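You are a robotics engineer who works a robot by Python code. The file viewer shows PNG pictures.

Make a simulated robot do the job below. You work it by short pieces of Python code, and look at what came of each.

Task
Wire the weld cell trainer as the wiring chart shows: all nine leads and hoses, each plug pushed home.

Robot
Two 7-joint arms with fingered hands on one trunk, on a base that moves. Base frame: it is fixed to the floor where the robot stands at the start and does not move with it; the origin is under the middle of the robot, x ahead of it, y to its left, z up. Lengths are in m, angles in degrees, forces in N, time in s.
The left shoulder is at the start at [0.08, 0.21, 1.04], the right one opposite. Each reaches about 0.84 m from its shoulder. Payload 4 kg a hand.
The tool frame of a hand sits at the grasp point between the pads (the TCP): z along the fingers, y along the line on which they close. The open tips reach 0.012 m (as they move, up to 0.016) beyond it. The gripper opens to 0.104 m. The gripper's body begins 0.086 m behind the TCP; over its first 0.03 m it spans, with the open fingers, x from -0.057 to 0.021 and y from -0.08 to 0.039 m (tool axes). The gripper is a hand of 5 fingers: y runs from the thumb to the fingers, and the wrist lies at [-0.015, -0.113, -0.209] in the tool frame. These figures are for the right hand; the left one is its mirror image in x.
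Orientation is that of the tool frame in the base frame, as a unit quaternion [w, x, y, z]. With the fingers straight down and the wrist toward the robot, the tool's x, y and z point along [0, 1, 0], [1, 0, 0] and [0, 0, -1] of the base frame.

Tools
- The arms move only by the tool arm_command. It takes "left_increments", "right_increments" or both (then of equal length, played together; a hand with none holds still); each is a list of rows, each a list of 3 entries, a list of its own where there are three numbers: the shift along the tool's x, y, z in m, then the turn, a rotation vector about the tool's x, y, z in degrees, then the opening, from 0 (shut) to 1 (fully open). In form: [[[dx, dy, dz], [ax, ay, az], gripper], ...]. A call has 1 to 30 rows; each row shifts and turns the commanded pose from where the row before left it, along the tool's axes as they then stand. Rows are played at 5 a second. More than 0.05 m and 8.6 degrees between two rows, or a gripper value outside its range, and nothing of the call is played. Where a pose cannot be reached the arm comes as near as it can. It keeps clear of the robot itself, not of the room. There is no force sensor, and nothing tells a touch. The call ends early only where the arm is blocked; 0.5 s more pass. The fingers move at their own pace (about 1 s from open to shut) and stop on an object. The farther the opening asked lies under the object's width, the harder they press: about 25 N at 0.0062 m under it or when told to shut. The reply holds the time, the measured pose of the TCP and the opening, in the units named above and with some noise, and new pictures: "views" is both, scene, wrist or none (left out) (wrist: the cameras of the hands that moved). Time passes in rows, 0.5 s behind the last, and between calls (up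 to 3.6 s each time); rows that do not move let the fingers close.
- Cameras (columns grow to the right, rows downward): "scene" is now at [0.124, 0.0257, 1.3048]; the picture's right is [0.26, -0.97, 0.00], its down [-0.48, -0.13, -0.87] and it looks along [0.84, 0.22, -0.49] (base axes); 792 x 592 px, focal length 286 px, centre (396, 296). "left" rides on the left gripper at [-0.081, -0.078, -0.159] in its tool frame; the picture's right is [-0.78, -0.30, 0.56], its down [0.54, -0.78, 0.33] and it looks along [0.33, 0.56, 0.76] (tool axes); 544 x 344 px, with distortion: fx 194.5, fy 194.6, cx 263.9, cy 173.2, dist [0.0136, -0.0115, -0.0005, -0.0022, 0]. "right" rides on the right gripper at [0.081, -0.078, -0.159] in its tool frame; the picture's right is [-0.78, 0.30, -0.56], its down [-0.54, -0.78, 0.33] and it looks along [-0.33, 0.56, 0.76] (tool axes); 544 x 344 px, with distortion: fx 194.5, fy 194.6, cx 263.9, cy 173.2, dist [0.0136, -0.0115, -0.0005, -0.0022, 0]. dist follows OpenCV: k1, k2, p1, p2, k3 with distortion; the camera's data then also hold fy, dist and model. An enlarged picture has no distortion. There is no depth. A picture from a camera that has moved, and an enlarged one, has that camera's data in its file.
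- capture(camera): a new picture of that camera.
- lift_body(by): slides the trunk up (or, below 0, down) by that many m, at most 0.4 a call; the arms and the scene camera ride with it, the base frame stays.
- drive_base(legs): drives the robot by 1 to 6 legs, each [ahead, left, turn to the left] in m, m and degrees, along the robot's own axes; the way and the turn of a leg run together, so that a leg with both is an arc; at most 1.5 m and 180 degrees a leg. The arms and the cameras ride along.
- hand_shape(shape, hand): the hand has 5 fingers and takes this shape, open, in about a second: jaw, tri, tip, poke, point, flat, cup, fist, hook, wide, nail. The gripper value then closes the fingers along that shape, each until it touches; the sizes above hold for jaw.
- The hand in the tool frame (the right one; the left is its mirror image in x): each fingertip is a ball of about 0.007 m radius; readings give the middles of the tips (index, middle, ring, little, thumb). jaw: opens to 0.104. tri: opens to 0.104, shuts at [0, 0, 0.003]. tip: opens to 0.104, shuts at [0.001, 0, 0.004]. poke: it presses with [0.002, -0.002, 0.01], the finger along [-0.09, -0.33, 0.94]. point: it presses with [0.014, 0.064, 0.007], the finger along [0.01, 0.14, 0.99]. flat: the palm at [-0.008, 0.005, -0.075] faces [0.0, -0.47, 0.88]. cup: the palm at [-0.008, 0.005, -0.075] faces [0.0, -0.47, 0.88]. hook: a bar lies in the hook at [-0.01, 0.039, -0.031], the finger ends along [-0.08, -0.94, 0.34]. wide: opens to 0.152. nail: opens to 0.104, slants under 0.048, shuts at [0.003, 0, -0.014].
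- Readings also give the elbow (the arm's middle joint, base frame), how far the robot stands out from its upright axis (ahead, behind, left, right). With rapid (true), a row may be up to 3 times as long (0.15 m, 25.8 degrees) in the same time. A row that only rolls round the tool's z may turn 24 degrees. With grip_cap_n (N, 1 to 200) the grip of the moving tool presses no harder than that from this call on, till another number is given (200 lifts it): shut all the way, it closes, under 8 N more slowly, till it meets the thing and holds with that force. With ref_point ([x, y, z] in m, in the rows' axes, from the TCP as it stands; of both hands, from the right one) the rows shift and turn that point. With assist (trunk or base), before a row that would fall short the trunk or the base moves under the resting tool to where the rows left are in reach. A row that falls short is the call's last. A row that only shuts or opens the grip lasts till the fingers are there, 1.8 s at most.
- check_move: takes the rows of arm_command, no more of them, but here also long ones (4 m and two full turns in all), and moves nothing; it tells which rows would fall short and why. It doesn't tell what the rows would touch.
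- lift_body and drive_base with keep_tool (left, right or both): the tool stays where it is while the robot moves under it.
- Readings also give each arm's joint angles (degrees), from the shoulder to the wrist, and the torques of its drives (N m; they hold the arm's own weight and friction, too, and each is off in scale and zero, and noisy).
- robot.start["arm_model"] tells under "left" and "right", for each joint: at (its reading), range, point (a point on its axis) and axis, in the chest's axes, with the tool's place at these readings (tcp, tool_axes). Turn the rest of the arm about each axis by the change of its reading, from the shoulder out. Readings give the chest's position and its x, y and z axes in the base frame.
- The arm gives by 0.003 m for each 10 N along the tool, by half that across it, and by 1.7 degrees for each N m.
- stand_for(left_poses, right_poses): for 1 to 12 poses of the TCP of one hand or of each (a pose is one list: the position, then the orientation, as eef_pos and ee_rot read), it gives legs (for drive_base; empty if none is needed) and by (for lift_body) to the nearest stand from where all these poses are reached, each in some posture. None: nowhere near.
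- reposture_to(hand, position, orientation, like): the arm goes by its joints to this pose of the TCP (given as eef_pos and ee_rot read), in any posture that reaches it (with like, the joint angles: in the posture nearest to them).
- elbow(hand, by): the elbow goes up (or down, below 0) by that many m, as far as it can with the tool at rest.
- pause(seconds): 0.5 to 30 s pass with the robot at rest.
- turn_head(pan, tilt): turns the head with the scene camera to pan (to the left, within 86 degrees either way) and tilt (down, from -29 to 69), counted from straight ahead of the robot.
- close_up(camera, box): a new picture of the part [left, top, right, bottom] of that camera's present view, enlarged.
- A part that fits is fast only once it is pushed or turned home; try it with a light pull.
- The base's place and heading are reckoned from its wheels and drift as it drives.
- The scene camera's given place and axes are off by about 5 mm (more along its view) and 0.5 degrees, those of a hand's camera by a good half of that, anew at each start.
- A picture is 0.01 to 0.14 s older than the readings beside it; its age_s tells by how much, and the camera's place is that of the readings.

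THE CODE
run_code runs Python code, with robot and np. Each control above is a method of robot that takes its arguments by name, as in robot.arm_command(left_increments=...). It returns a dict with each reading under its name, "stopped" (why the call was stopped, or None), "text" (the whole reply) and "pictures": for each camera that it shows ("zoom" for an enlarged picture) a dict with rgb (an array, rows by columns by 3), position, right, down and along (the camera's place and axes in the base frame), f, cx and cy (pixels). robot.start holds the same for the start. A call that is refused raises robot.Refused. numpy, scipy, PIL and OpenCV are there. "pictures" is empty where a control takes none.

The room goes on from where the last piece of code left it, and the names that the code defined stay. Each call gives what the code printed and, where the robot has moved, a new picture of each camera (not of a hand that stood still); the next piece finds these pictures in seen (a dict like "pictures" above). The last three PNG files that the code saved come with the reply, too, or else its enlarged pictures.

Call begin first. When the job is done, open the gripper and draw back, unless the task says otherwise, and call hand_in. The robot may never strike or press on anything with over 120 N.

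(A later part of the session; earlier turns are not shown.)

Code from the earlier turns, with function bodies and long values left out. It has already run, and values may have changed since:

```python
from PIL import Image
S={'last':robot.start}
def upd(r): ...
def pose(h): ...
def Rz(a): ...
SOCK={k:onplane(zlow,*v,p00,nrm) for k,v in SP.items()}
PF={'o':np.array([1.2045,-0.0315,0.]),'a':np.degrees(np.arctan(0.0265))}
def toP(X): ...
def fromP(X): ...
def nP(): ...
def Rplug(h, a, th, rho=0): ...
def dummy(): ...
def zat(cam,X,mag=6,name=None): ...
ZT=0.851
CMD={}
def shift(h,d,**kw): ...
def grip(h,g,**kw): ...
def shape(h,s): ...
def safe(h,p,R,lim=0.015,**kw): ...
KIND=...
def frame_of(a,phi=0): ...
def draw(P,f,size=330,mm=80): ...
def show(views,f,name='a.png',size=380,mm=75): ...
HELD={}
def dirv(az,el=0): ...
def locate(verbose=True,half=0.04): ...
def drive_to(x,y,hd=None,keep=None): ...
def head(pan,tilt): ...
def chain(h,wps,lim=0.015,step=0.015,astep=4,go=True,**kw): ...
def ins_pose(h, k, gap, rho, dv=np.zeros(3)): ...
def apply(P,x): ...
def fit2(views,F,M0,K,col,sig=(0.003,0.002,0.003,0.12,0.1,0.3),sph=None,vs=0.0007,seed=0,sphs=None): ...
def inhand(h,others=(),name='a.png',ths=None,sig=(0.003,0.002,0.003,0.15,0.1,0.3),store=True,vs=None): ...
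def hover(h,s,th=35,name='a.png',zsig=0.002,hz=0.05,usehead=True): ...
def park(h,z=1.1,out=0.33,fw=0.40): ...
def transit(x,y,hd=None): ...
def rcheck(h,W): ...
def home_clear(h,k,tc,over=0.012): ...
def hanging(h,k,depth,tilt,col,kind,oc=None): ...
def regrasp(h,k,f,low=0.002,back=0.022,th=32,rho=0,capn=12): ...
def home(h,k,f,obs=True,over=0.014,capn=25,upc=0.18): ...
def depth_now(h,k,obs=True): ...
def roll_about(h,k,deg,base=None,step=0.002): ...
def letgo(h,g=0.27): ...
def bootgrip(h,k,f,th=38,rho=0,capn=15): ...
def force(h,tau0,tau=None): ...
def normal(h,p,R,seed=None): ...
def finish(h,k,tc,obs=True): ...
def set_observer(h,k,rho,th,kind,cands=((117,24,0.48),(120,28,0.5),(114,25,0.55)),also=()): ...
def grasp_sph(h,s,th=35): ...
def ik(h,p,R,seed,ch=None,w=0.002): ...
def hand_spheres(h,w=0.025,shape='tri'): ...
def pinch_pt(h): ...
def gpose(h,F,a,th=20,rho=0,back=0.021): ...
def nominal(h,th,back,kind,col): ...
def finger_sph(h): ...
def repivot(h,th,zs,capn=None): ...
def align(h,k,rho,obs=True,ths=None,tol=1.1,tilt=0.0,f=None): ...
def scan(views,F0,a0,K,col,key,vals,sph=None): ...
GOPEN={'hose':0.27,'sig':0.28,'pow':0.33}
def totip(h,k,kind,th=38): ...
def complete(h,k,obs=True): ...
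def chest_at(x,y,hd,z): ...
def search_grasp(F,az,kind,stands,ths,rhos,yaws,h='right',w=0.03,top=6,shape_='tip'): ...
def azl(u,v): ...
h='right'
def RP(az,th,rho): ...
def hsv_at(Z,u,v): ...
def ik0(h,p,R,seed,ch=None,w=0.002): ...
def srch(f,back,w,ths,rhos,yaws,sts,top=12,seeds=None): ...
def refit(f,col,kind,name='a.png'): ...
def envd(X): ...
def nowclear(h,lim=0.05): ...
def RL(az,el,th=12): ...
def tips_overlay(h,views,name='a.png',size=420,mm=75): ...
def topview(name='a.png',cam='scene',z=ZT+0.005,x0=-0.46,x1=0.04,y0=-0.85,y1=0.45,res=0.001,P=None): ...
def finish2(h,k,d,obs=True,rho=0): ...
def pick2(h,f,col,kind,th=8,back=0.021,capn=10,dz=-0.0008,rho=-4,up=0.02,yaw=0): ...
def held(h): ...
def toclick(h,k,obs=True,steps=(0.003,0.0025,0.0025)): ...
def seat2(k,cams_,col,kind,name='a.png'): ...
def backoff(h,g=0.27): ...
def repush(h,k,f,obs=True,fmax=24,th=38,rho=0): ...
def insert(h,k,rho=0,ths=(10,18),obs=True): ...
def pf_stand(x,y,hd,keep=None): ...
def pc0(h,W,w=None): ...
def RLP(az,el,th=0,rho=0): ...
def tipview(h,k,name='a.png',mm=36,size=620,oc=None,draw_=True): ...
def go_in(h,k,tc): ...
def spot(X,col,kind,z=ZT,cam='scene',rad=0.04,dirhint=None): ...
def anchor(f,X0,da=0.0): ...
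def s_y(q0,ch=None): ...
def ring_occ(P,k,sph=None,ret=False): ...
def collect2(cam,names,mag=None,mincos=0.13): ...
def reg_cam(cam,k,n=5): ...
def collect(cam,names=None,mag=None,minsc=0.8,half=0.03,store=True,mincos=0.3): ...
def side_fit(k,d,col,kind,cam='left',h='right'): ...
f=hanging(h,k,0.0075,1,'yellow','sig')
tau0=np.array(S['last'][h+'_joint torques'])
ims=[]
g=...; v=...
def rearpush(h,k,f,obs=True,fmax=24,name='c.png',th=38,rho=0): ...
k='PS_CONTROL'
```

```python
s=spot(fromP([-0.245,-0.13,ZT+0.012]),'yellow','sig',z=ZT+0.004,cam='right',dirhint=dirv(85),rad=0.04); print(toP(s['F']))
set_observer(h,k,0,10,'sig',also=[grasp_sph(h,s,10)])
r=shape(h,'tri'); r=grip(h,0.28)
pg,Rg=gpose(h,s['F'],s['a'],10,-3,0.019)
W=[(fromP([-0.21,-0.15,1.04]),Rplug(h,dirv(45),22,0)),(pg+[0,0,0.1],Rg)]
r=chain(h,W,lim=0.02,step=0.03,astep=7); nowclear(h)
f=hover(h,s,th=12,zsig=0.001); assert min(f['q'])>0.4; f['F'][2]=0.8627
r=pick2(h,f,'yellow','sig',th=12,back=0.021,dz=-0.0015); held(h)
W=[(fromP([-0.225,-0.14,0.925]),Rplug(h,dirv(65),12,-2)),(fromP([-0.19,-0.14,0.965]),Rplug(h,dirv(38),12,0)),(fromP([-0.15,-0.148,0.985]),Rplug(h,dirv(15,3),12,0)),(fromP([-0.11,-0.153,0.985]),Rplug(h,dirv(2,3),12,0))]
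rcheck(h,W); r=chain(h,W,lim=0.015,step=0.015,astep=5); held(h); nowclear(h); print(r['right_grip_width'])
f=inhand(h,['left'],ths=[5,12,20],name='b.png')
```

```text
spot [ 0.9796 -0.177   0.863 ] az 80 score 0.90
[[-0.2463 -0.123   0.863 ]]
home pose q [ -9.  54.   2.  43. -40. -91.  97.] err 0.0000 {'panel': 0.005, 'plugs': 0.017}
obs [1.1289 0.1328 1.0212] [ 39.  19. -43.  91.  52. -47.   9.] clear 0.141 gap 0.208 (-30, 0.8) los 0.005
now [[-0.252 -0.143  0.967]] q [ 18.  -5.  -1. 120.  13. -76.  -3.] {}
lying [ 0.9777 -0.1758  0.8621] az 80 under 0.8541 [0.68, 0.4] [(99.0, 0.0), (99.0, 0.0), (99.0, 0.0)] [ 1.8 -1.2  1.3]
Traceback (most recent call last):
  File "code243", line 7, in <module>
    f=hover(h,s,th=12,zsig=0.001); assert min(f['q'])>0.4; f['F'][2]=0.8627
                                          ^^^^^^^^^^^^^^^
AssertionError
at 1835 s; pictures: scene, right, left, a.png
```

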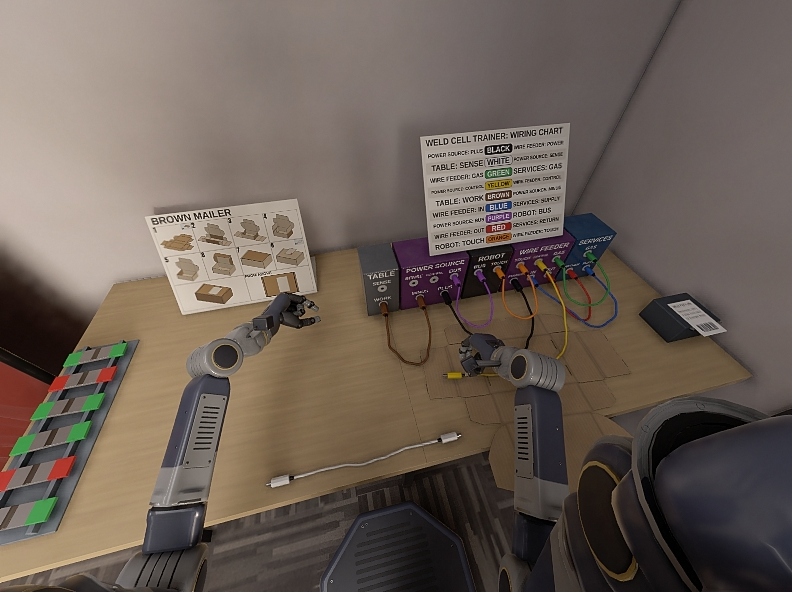

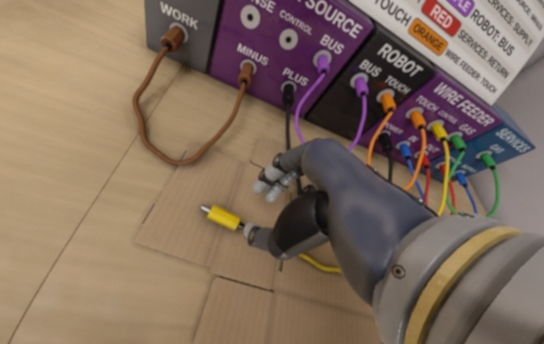

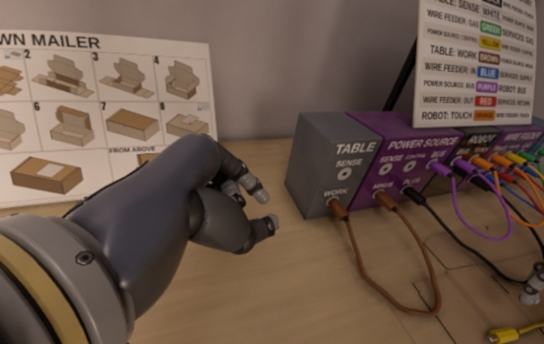

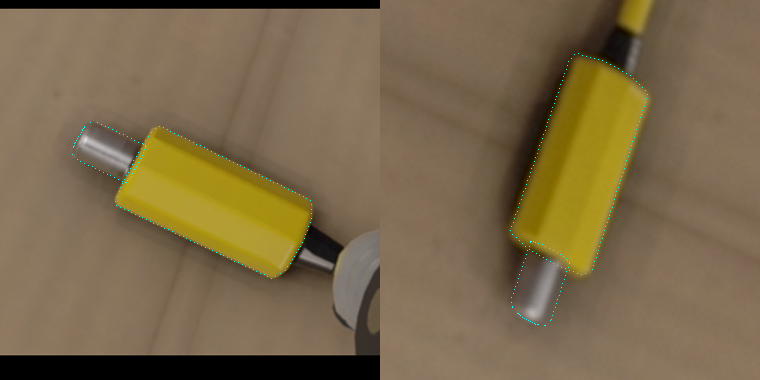

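```python
f['F'][2]=0.8627
r=pick2(h,f,'yellow','sig',th=12,back=0.021,dz=-0.0015); held(h)
W=[(fromP([-0.225,-0.14,0.925]),Rplug(h,dirv(65),12,-2)),(fromP([-0.19,-0.14,0.965]),Rplug(h,dirv(38),12,0)),(fromP([-0.15,-0.148,0.985]),Rplug(h,dirv(15,3),12,0)),(fromP([-0.11,-0.153,0.985]),Rplug(h,dirv(2,3),12,0))]
rcheck(h,W); r=chain(h,W,lim=0.015,step=0.015,astep=5); held(h); nowclear(h); print(r['right_grip_width'])
f=inhand(h,['left'],ths=[5,12,20],name=None)
p,R=ins_pose(h,k,0.025,1); r=safe(h,p,R,lim=0.008,step=0.01,astep=3); held(h)
tc,f=align(h,k,1,ths=[12,20],tol=0.85); home_clear(h,k,tc,0); tipview(h,k,'b.png')
```

```text
at grasp [-1.8 -1.5  0.2] z 0.8629 F [ 0.5 -0.5 -1.8]
width 0.0064
width 0.0081
every row is in reach
now [[-0.11  -0.153  0.984]] q [   0.   33.  -15.   80.  -32. -103.   96.] {}
0.0068
in hand theta 12.0 yaw -0.9 vs pinch (fwd,side,up) [22.6 -1.9 -2.1] tip moved [ 1.5 -4.8  2.7] [0.52, 0.64] [(87.9, 0.0), (87.4, 0.3), (87.4, 0.5)]
in hand theta 11.9 yaw -0.9 vs pinch (fwd,side,up) [21.2 -2.7 -1. ] tip moved [-1.2 -0.7 -1.4] [0.53, 0.59] [(85.0, 0.0), (84.9, 0.2), (84.9, 0.1)]
PS_CONTROL tip (in,left,up) mm [-26.3  -1.5   1.3] axis left -0.1 up -0.2 deg | rings 0 0 5 0.3 bias [0. 0. 0.] landing [ 0.2 -1.8  0.3] w 0.0067
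in hand theta 12.1 yaw -2.7 vs pinch (fwd,side,up) [20.2 -0.7 -1.6] tip moved [-0.6  0.9  0.9] [0.57, 0.48] [(79.2, 0.0), (79.2, 0.0), (79.2, 0.1)]
PS_CONTROL tip (in,left,up) mm [-11.8  -1.1   1. ] axis left 1.8 up -0.3 deg | rings 0 0 5 0.3 bias [0. 0. 0.] landing [-0.3 -0.7  1.7] w 0.0068
in hand theta 12.2 yaw -2.7 vs pinch (fwd,side,up) [21.3 -0.1 -0.8] tip moved [ 1.3  0.6 -0.4] [0.56, 0.46] [(77.6, 0.0), (77.6, 0.1), (77.2, 0.1)]
PS_CONTROL tip (in,left,up) mm [-3.9  0.8 -0.4] axis left 0.3 up 0.1 deg | rings 0 0 4 0.3 bias [0. 0. 0.] landing [-0.6  1.2 -0.6] w 0.0068
at home: q [ -4.  52. -10.  47. -30. -94. 102.] err 0.0000 {'plugs': 0.013, 'panel(body)': 0.022}
at 1849 s; pictures: scene, right, a.png, b.png
```

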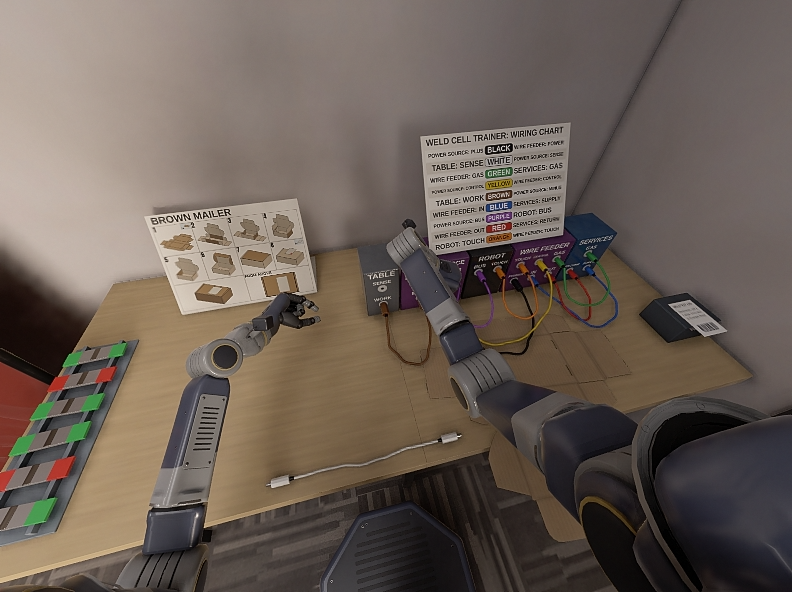

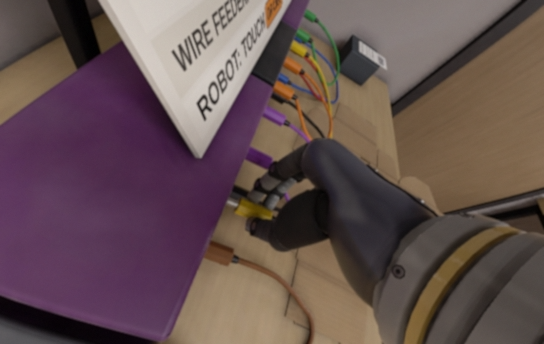

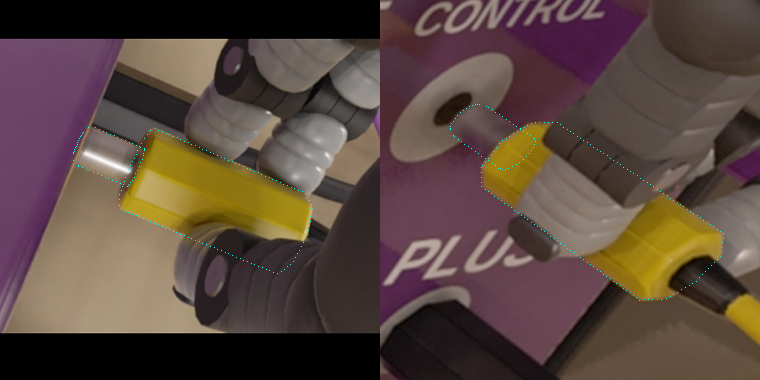

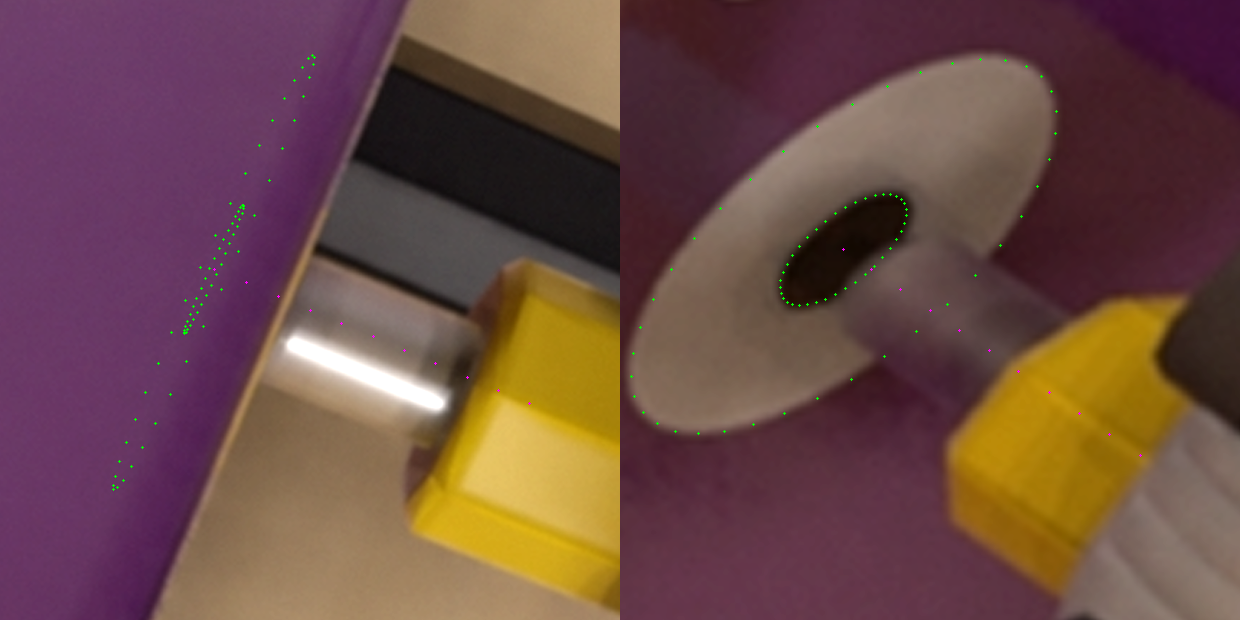

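```python
f=go_in(h,k,tc)
```

```text
in hand theta 14.7 yaw 0.1 vs pinch (fwd,side,up) [19.6 -2.7 -1.5] tip moved [-2.1 -1.3  1.6] [0.32, 0.37] [(46.4, 0.0), (46.4, 0.2), (46.2, 0.3)]
PS_CONTROL tip (in,left,up) mm [ 4.8 -2.1 -1. ] axis left -2.5 up -2.6 deg | rings 0 0 4 0.2 bias [0. 0. 0.] landing [-0.7 -3.2  0.8] w 0.0067
in hand theta 13.9 yaw -3.0 vs pinch (fwd,side,up) [20.7 -2.7 -2.1] tip moved [-0.2 -2.5  0.6] [0.27, 0.37] [(45.7, 0.0), (45.7, 0.1), (45.7, 0.2)]
PS_CONTROL tip (in,left,up) mm [ 6.4 -1.8 -1.2] axis left 0.6 up -1.8 deg | rings 0 0 4 0.2 bias [0. 0. 0.] landing [-1.5 -3.5  0.7] w 0.0053
at 1852 s; pictures: scene, right, b.png, a.png
```

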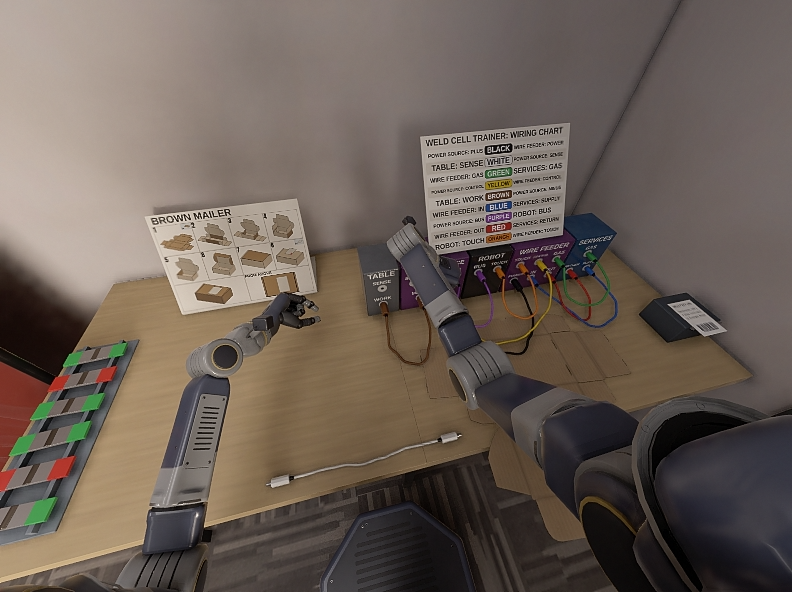

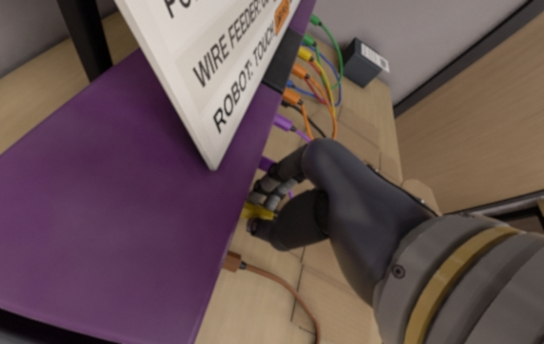

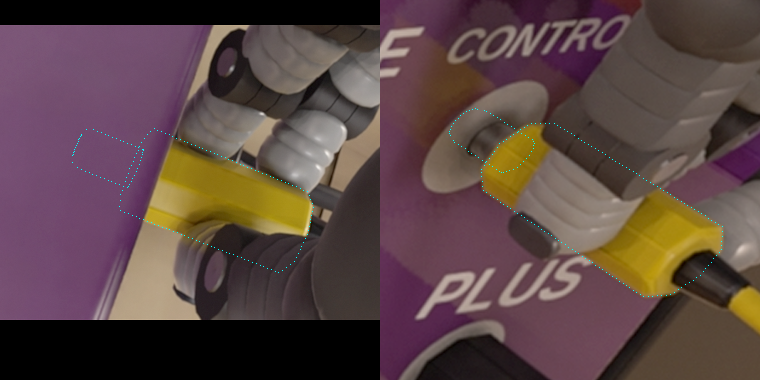

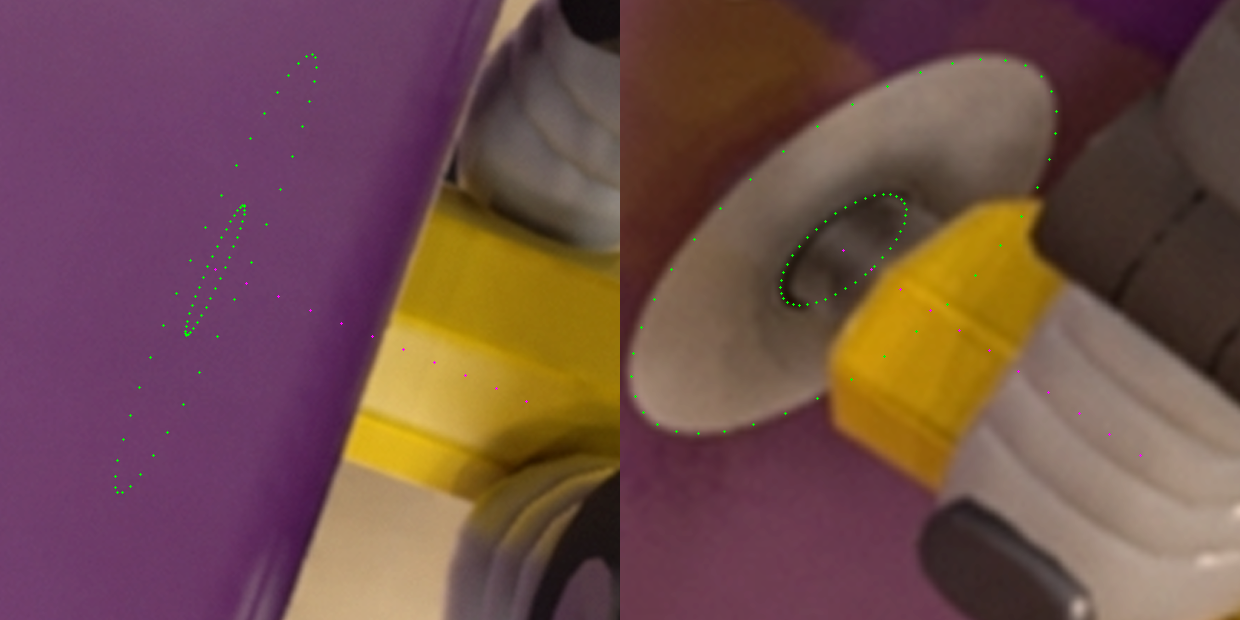

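```python
finish2(h,k,-6.0); f1=seat2(k,['right','left'],'yellow','sig','b.png')
```

```text
tip [ 5.9 -0.  -0.5] axis [3.1 2. ] [0.6, 0.52] [(106.4, 0.0), (106.4, 0.0), (106.3, 0.1)] bias [ 0.4 -0.1 -0.4]
landed [1.  0.8 0.8]
w 0.0
  shoulder [-6.2 -1.2 -1.8] axis up 3.2 [0.53] F [ 9.1  0.6 -0.2] [-5.4 -1.3 -0.4] 0.0
  shoulder [-5.8 -0.7 -1.2] axis up 2.3 [0.53] F [8.1 0.8 0.2] [-2.6 -1.6 -1.5] 0.0
  shoulder [-3.  -0.9 -1. ] axis up 0.0 [0.47] F [7.9 2.3 0. ] [-3. -2.  1.] 0.0
  shoulder [-1.  -1.6 -0.9] axis up 1.0 [0.59] F [ 9.8  1.8 -1.6] [-5.9 -2.9 -1.6] 0.0
  shoulder [-0.8 -1.4 -1.1] axis up 1.8 [0.56] F [ 9.5  2.5 -5.6] [-5.  -2.8  1.8] 0.0
  shoulder [-1.2 -1.3 -1.4] axis up 3.2 [0.51] F [ 1.8  3.1 -5.1] [-1.4 -1.2  2.9] 0.0
  shoulder [-1.1 -1.2 -1.5] axis up 3.1 [0.51] F [ 1.7  3.5 -4.8] [-1.4 -1.8  3.7] 0.0
  shoulder [-1.1 -1.2 -1.2] axis up 3.7 [0.49] F [ 0.9  4.8 -4. ] [-0.9 -3.6  3.8] 0.0
  shoulder [-1.5 -0.6 -0.4] axis up 1.0 [0.42] F [-2.2 -1.7  0.9] [-1.8 -0.2 -0.7] 0.0
  shoulder [-1.5 -0.6 -0.6] axis up 0.7 [0.4] F [-1.8 -1.1  0.9] [-1.  -0.2 -1.2] 0.0
  relaxed lag [1.5 1.6 0.5]
PS_CONTROL shoulder (in,left,up) mm [-1.6 -0.3 -0.1] [0.48, 0.46] [(87.6, 0.0), (87.6, 0.0), (87.5, 0.1)]
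PS_CONTROL shoulder (in,left,up) mm [-1.4 -0.4 -0.7] axis left,up [1.5 2.4] [0.48, 0.47] (90.1, 0.0)
at 1886 s; pictures: scene, right, a.png, c.png, b.png
```

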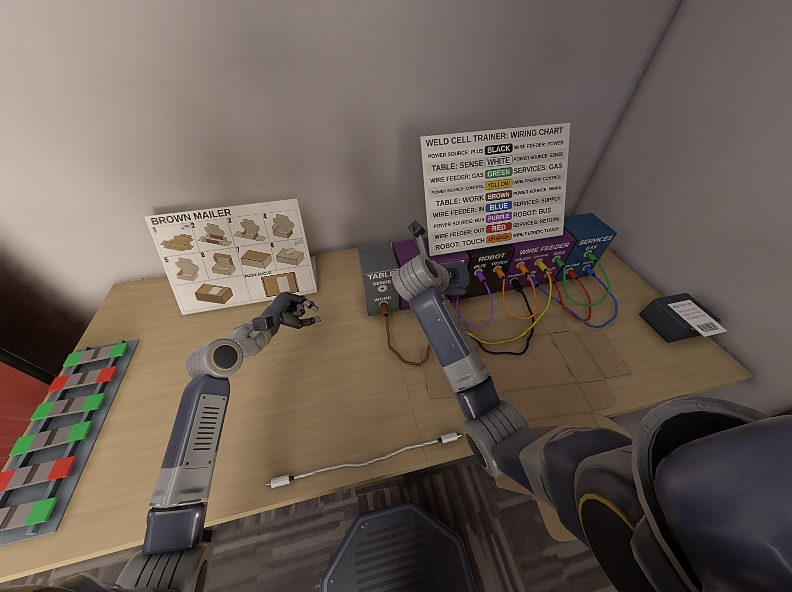

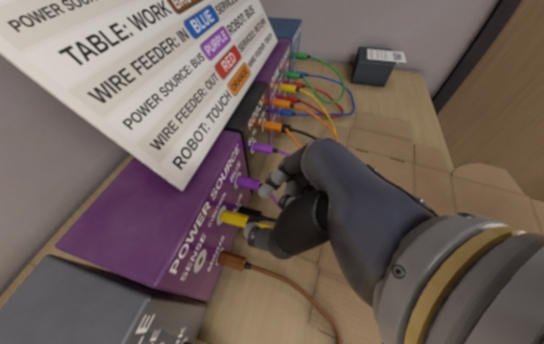

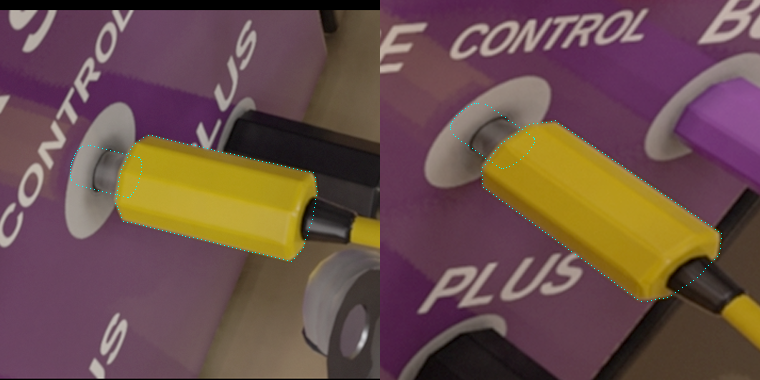

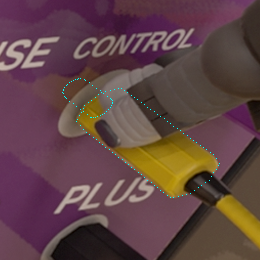

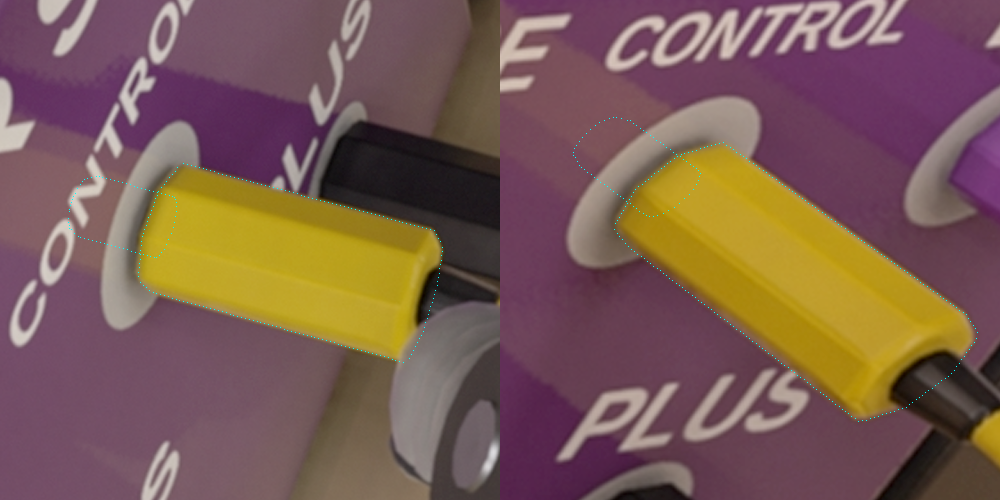

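```python
r=shift(h,[-0.025,0,0.0]); f1=seat2(k,['right','left'],'yellow','sig',None); f1['bias']=np.array([0,0,0.0015])
def repush(h,k,f,obs=True,fmax=24,th=38,rho=0,up=0.1):
    m=1 if h=='right' else -1; kind,col=HELD[h]; bootgrip(h,k,f,th,rho); tau0=np.array(S['last'][h+'_joint torques']); lead=np.array([0,0.2*m,up])
    for dd in (0.006,0.005,0.004,0.004,0.004):
        r=shift(h,(nP()+lead)*dd,step=0.0025,learn=False); Fo=force(h,tau0)
        d,v,g=side_fit(k,0.0012,col,kind); print('F',Fo,((pose(h)[0]-CMD[h][0])*1000).round(1),S['last'][h+'_grip_width'])
        if Fo[0]>fmax-5 or r['stopped'] or S['last'][h+'_grip_width']>0.012 or Fo[2]<-4.5: break
    show([v],g,'c.png',size=300,mm=85); backoff(h,GOPEN[kind])
repush(h,k,f1); f1=seat2(k,['right','left'],'yellow','sig','b.png')
```

```text
PS_CONTROL shoulder (in,left,up) mm [-1.3 -0.4 -0.5] axis left,up [1.5 2.4] [0.52, 0.49] (95.3, 0.0)
landed [ 0.9 -1.1  0.6]
w 0.0
  shoulder [-1.3 -1.1 -0.2] axis up 3.0 [0.52] F [6.4 1.2 1.5] [-4.7 -1.1 -1.1] 0.0
  shoulder [-1.  -0.7 -0.8] axis up 3.1 [0.49] F [9.9 2.5 0.9] [-7.9 -2.1 -0.6] 0.0
  shoulder [-1.  -0.7 -0.8] axis up 3.3 [0.49] F [16.7  3.1  0.6] [-9.5 -3.7 -0.9] 0.0
  shoulder [-1.6 -1.8 -0.5] axis up 0.3 [0.54] F [22.3  3.6 -0.3] [-12.5  -5.6  -1.6] 0.0
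  relaxed lag [2.6 0.1 0.4]
PS_CONTROL shoulder (in,left,up) mm [-0.9  0.  -0.3] axis left,up [0.6 3.3] [0.52, 0.49] (95.9, 0.0)
at 1900 s; pictures: scene, right, c.png, b.png
```

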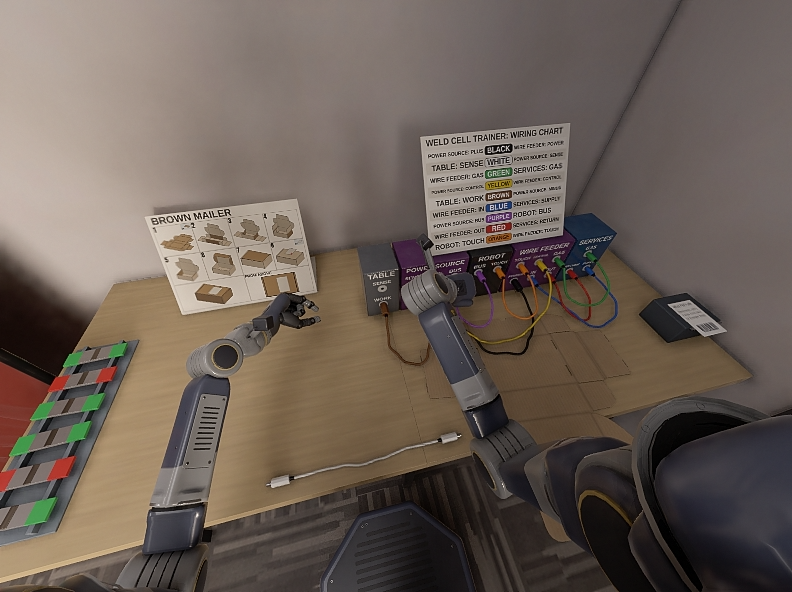

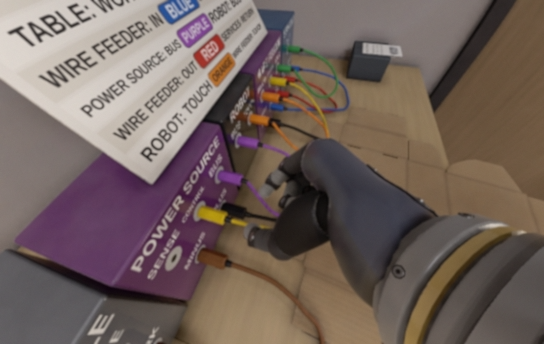

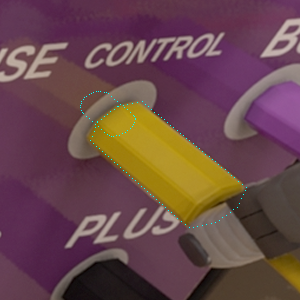

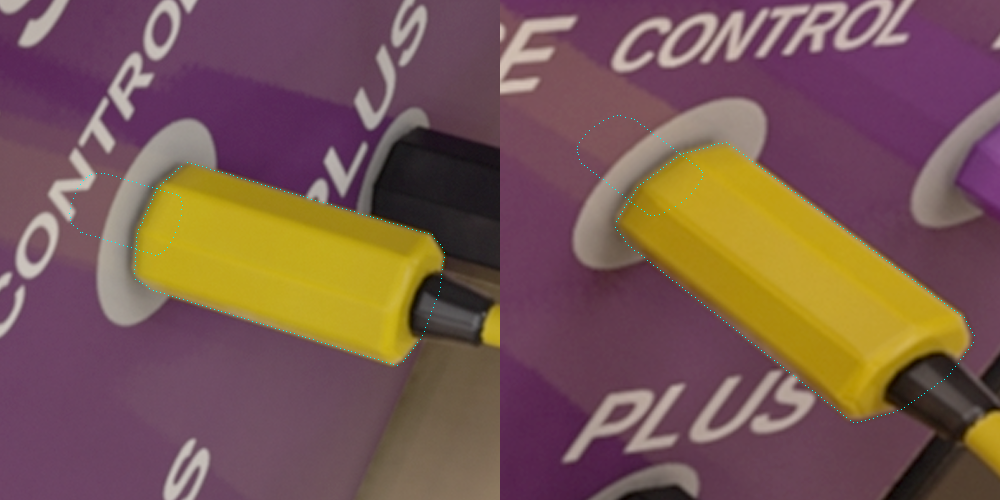

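```python
def levelpush(h,k,f,lift=0.0028):
    kind,col=HELD[h]; f['bias']=np.array([0,0,0.0012]); bootgrip(h,k,f); tau0=np.array(S['last'][h+'_joint torques']); ims=[]
    for dv in ([0.004,0.0005,0.0008],[0.002,0.0003,lift],[0.004,0.0008,0.0006],[0.004,0.0008,0.0004],[0.004,0.0008,0.0004]):
        r=shift(h,Rz(PF['a'])@dv,step=0.002,learn=False); Fo=force(h,tau0)
        d,v,g=side_fit(k,0.001,col,kind); print('F',Fo,((pose(h)[0]-CMD[h][0])*1000).round(1),S['last'][h+'_grip_width']); ims.append(draw(v,g,320,85))
        if Fo[0]>18 or Fo[2]<-4.5: break
    Image.fromarray(np.hstack(ims)).save('c.png'); backoff(h,GOPEN[kind])
levelpush(h,k,f1); f1=seat2(k,['right','left'],'yellow','sig','b.png')
```

```text
landed [ 0.8 -1.1  0.4]
w 0.0001
  shoulder [-0.6 -0.7 -0.7] axis up 1.5 [0.46] F [2.9 0.6 0.9] [-4.9 -0.9 -0.6] 0.0001
  shoulder [-0.4 -0.8 -0.4] axis up -0.7 [0.47] F [ 8.4 -0.4 -0.1] [-5.9 -0.9 -2.5] 0.0001
  shoulder [-0.4 -0.6 -0.4] axis up -0.4 [0.48] F [10.7  1.4 -0.2] [-5.6 -1.9  0.4] 0.0001
  shoulder [-0.6 -0.4 -0.3] axis up -0.3 [0.45] F [14.2  3.4 -1.8] [-10.6  -3.8  -0.8] 0.0001
  shoulder [-0.4 -0.5 -0.3] axis up -0.1 [0.47] F [21.   2.7 -2.6] [-12.3  -4.9  -0.8] 0.0001
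  relaxed lag [3.8 1.3 0.1]
PS_CONTROL shoulder (in,left,up) mm [-0.3 -0.3 -0.5] axis left,up [-0.8 -0.2] [0.51, 0.49] (95.2, 0.0)
at 1913 s; pictures: scene, right, c.png, b.png
```

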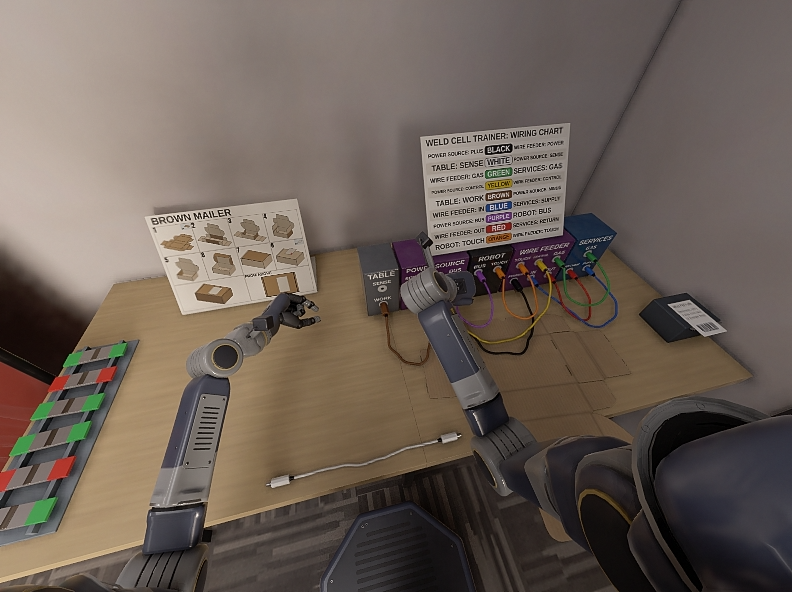

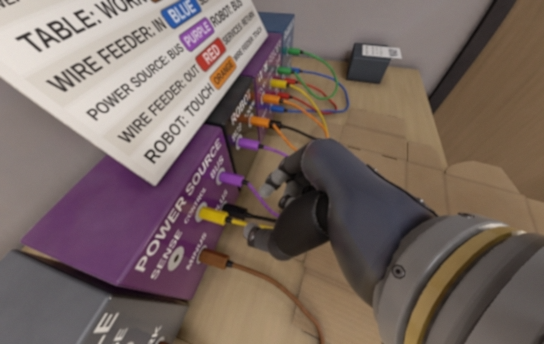

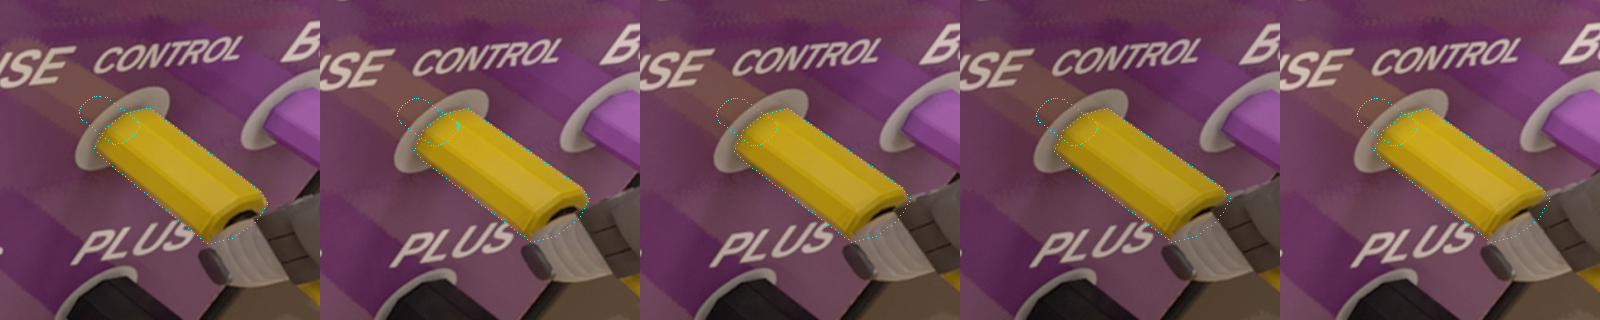

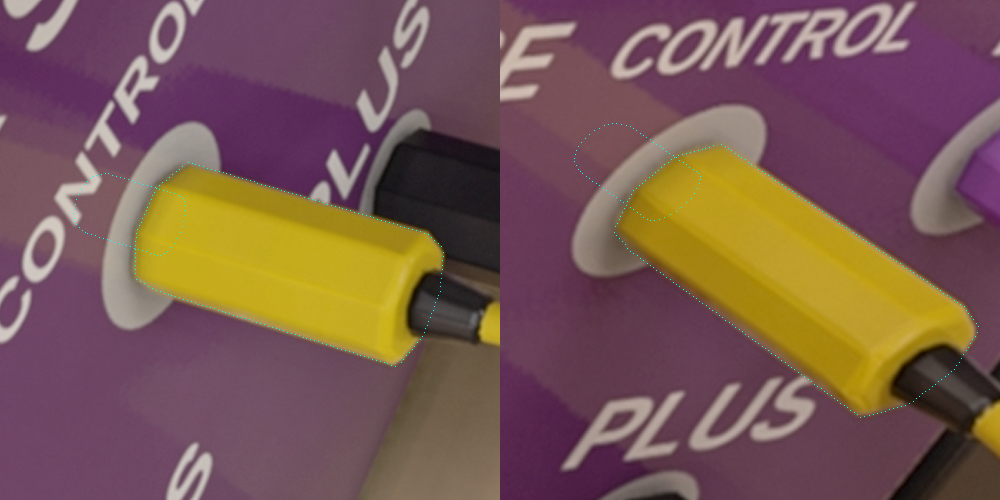

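```python
r=shift('left',[-0.04,0.05,0.10]); r=park('left',z=1.15,out=0.28)
r=shift('right',[-0.06,0,0.09]); r=park('right',z=1.13,out=0.30,fw=0.43)
r=transit(0.32,0.33,0); r=head(-25,45); locate()
s=spot(fromP([-0.389,0.315,ZT+0.008]),'white','sig',dirhint=dirv(90),rad=0.03); print(toP(s['F']))
r=shape(h,'tri'); r=grip(h,0.28)
f=hover(h,s,th=11,zsig=0.0005); nowclear(h)
```

```text
base [0.3265, 0.3267, -0.2]
located 18 shift [ 0.  -1.9] -0.04 dz -0.2 res 1.1 {'o': array([ 1.2241, -0.0525,  0.    ]), 'a': np.float64(0.7588667526972566)}
spot [0.828 0.258 0.859] az 95 score 0.84
[[-0.392   0.3157  0.859 ]]
lying [0.8313 0.259  0.8589] az 92 under 0.8509 [0.64, 0.64] [(121.5, 0.0), (121.2, 0.1), (121.1, 0.0)] [-1.2 -1.  -0.7]
now [[-0.387  0.276  0.911]] q [ 12.   9. -23.  95.   9. -63.   9.] {'table': 0.049}
at 1931 s; pictures: scene, right, left, a.png
```

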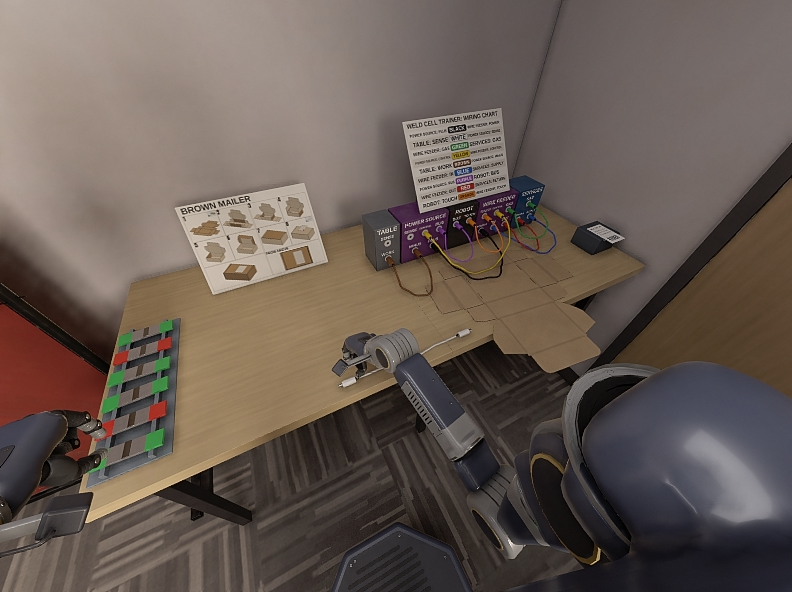

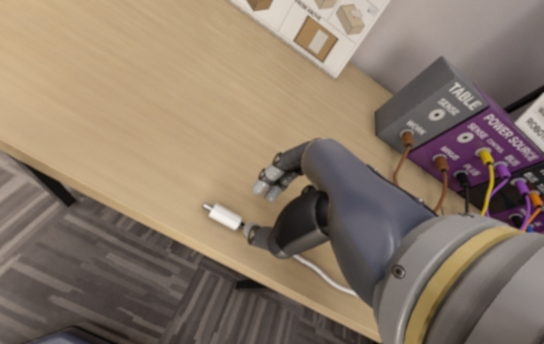

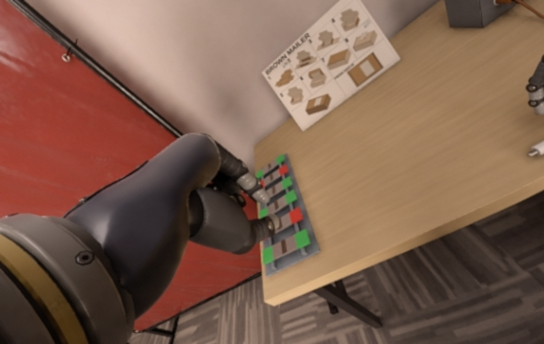

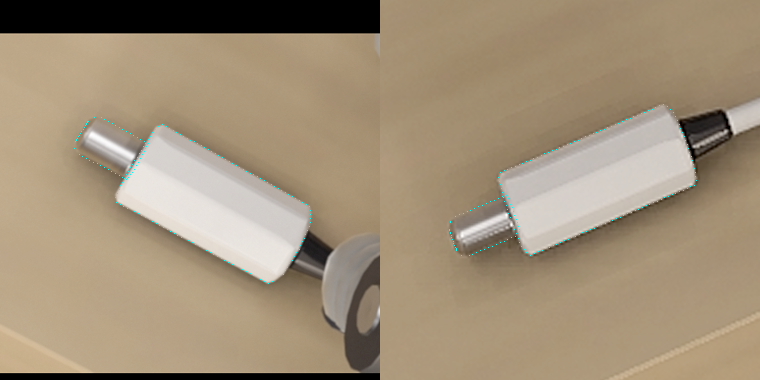

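```python
f['F'][2]=ZT+0.008; r=pick2(h,f,'white','sig',th=11,back=0.021,dz=-0.0012); held(h)
W=[(fromP([-0.37,0.28,0.93]),RL(86,14,11)),(fromP([-0.34,0.245,1.03]),RL(78,38,11)),(fromP([-0.31,0.20,1.135]),RL(67,57,11)),(fromP([-0.29,0.15,1.235]),RL(54,70,11)),(fromP([-0.278,0.115,1.325]),RL(40,77,11))]
rcheck(h,W); r=chain(h,W[:4],lim=0.015,step=0.015,astep=4); r=chain(h,W[4:],lim=0.015,step=0.007,astep=3); held(h); print(r['right_grip_width']); nowclear(h); r=upd(robot.pause(seconds=2)); r=head(-25,38); dummy()
```

```text
at grasp [-0.7 -0.7  1.4] z 0.8604 F [ 0.5  1.3 -4.3]
width 0.0101
width 0.0096
every row is in reach
0.0103
now [[-0.278  0.113  1.326]] q [ 16.  37.   2. 108.  25. -60.  74.] {}
at 1951 s; pictures: scene, right, x.png
```

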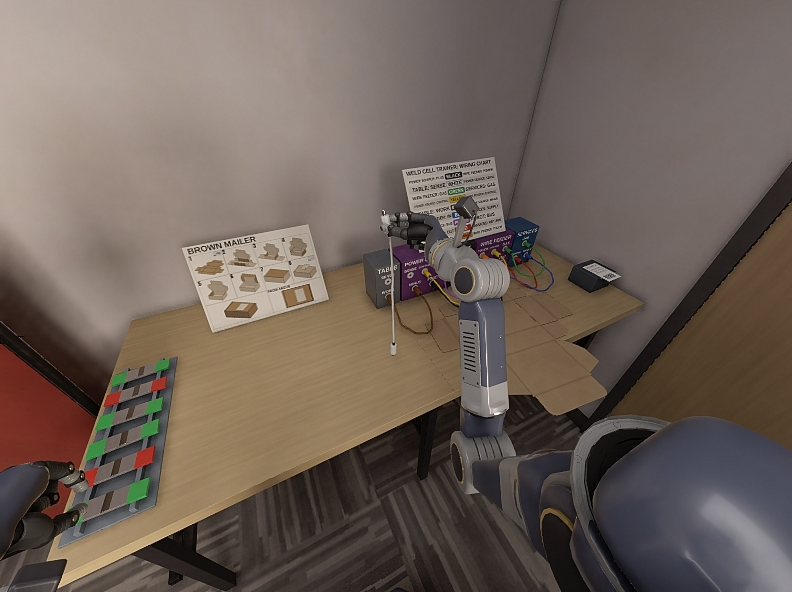

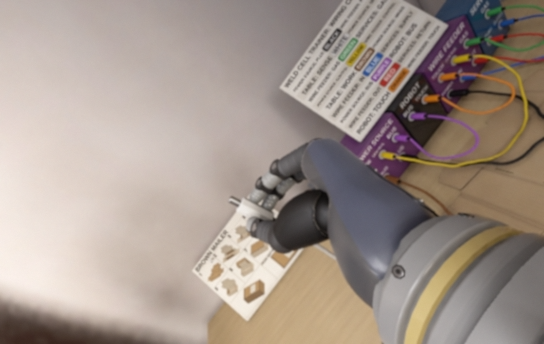

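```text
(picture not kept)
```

```python
W=[(fromP([-0.28,0.12,1.28]),RL(25,76,11)),(fromP([-0.28,0.07,1.245]),RL(10,74,11)),(fromP([-0.268,0.0,1.205]),RL(0,68,11)),(fromP([-0.238,-0.06,1.15]),RL(-8,56,11))]
rcheck(h,W); r=chain(h,W,lim=0.02,step=0.012,astep=4); held(h)
r=drive_to(0.44,0.21,0,keep='right'); held(h)
W=[(fromP([-0.19,-0.09,1.095]),RL(-6,41,11)),(fromP([-0.145,-0.096,1.04]),RL(-2,24,11))]
r=chain(h,W,lim=0.02,step=0.012,astep=4); held(h); nowclear(h)
r=drive_to(0.555,0.115,0,keep='right'); held(h); r=head(-10,44); locate()
r=chain(h,[(fromP([-0.11,-0.093,1.0]),RLP(0,10,11))],lim=0.02,step=0.012,astep=4); held(h); nowclear(h); k='PS_SENSE'; print(r['right_grip_width'])
set_observer(h,k,0,11,'sig'); f=inhand(h,['left'],name='b.png',ths=[8,16,24]); topview(y0=-0.6,y1=0.7)
```

```text
every row is in reach
base [0.4349, 0.2037, 0.0]
now [[-0.147 -0.096  1.039]] q [ -2.  37.   8.  77. -40. -78.  94.] {}
base [0.5632, 0.1142, -0.2]
located 12 shift [-0.6 -0.2] -0.0 dz 0.1 res 1.1 {'o': array([ 1.2235, -0.0527,  0.    ]), 'a': np.float64(0.7558004004310426)}
now [[-0.11  -0.092  1.002]] q [-13.  28.   5.  88. -42. -98.  92.] {}
0.0082
home pose q [ -8.  51.   3.  48. -40. -91.  96.] err 0.0000 {'panel': 0.006, 'plugs': 0.017}
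obs [1.1273 0.1925 1.0212] [ 41.  18. -46.  92.  50. -46.  11.] clear 0.146 gap 0.207 (-30, 0.8) los 0.004
in hand theta 14.9 yaw 3.4 vs pinch (fwd,side,up) [17.9 -1.2 -0.8] tip moved [-4.  -2.3  2.4] [0.52, 0.57] [(78.1, 0.0), (78.1, 0.1), (78.1, 0.3)]
at 1977 s; pictures: scene, right, left, b.png, a.png
```

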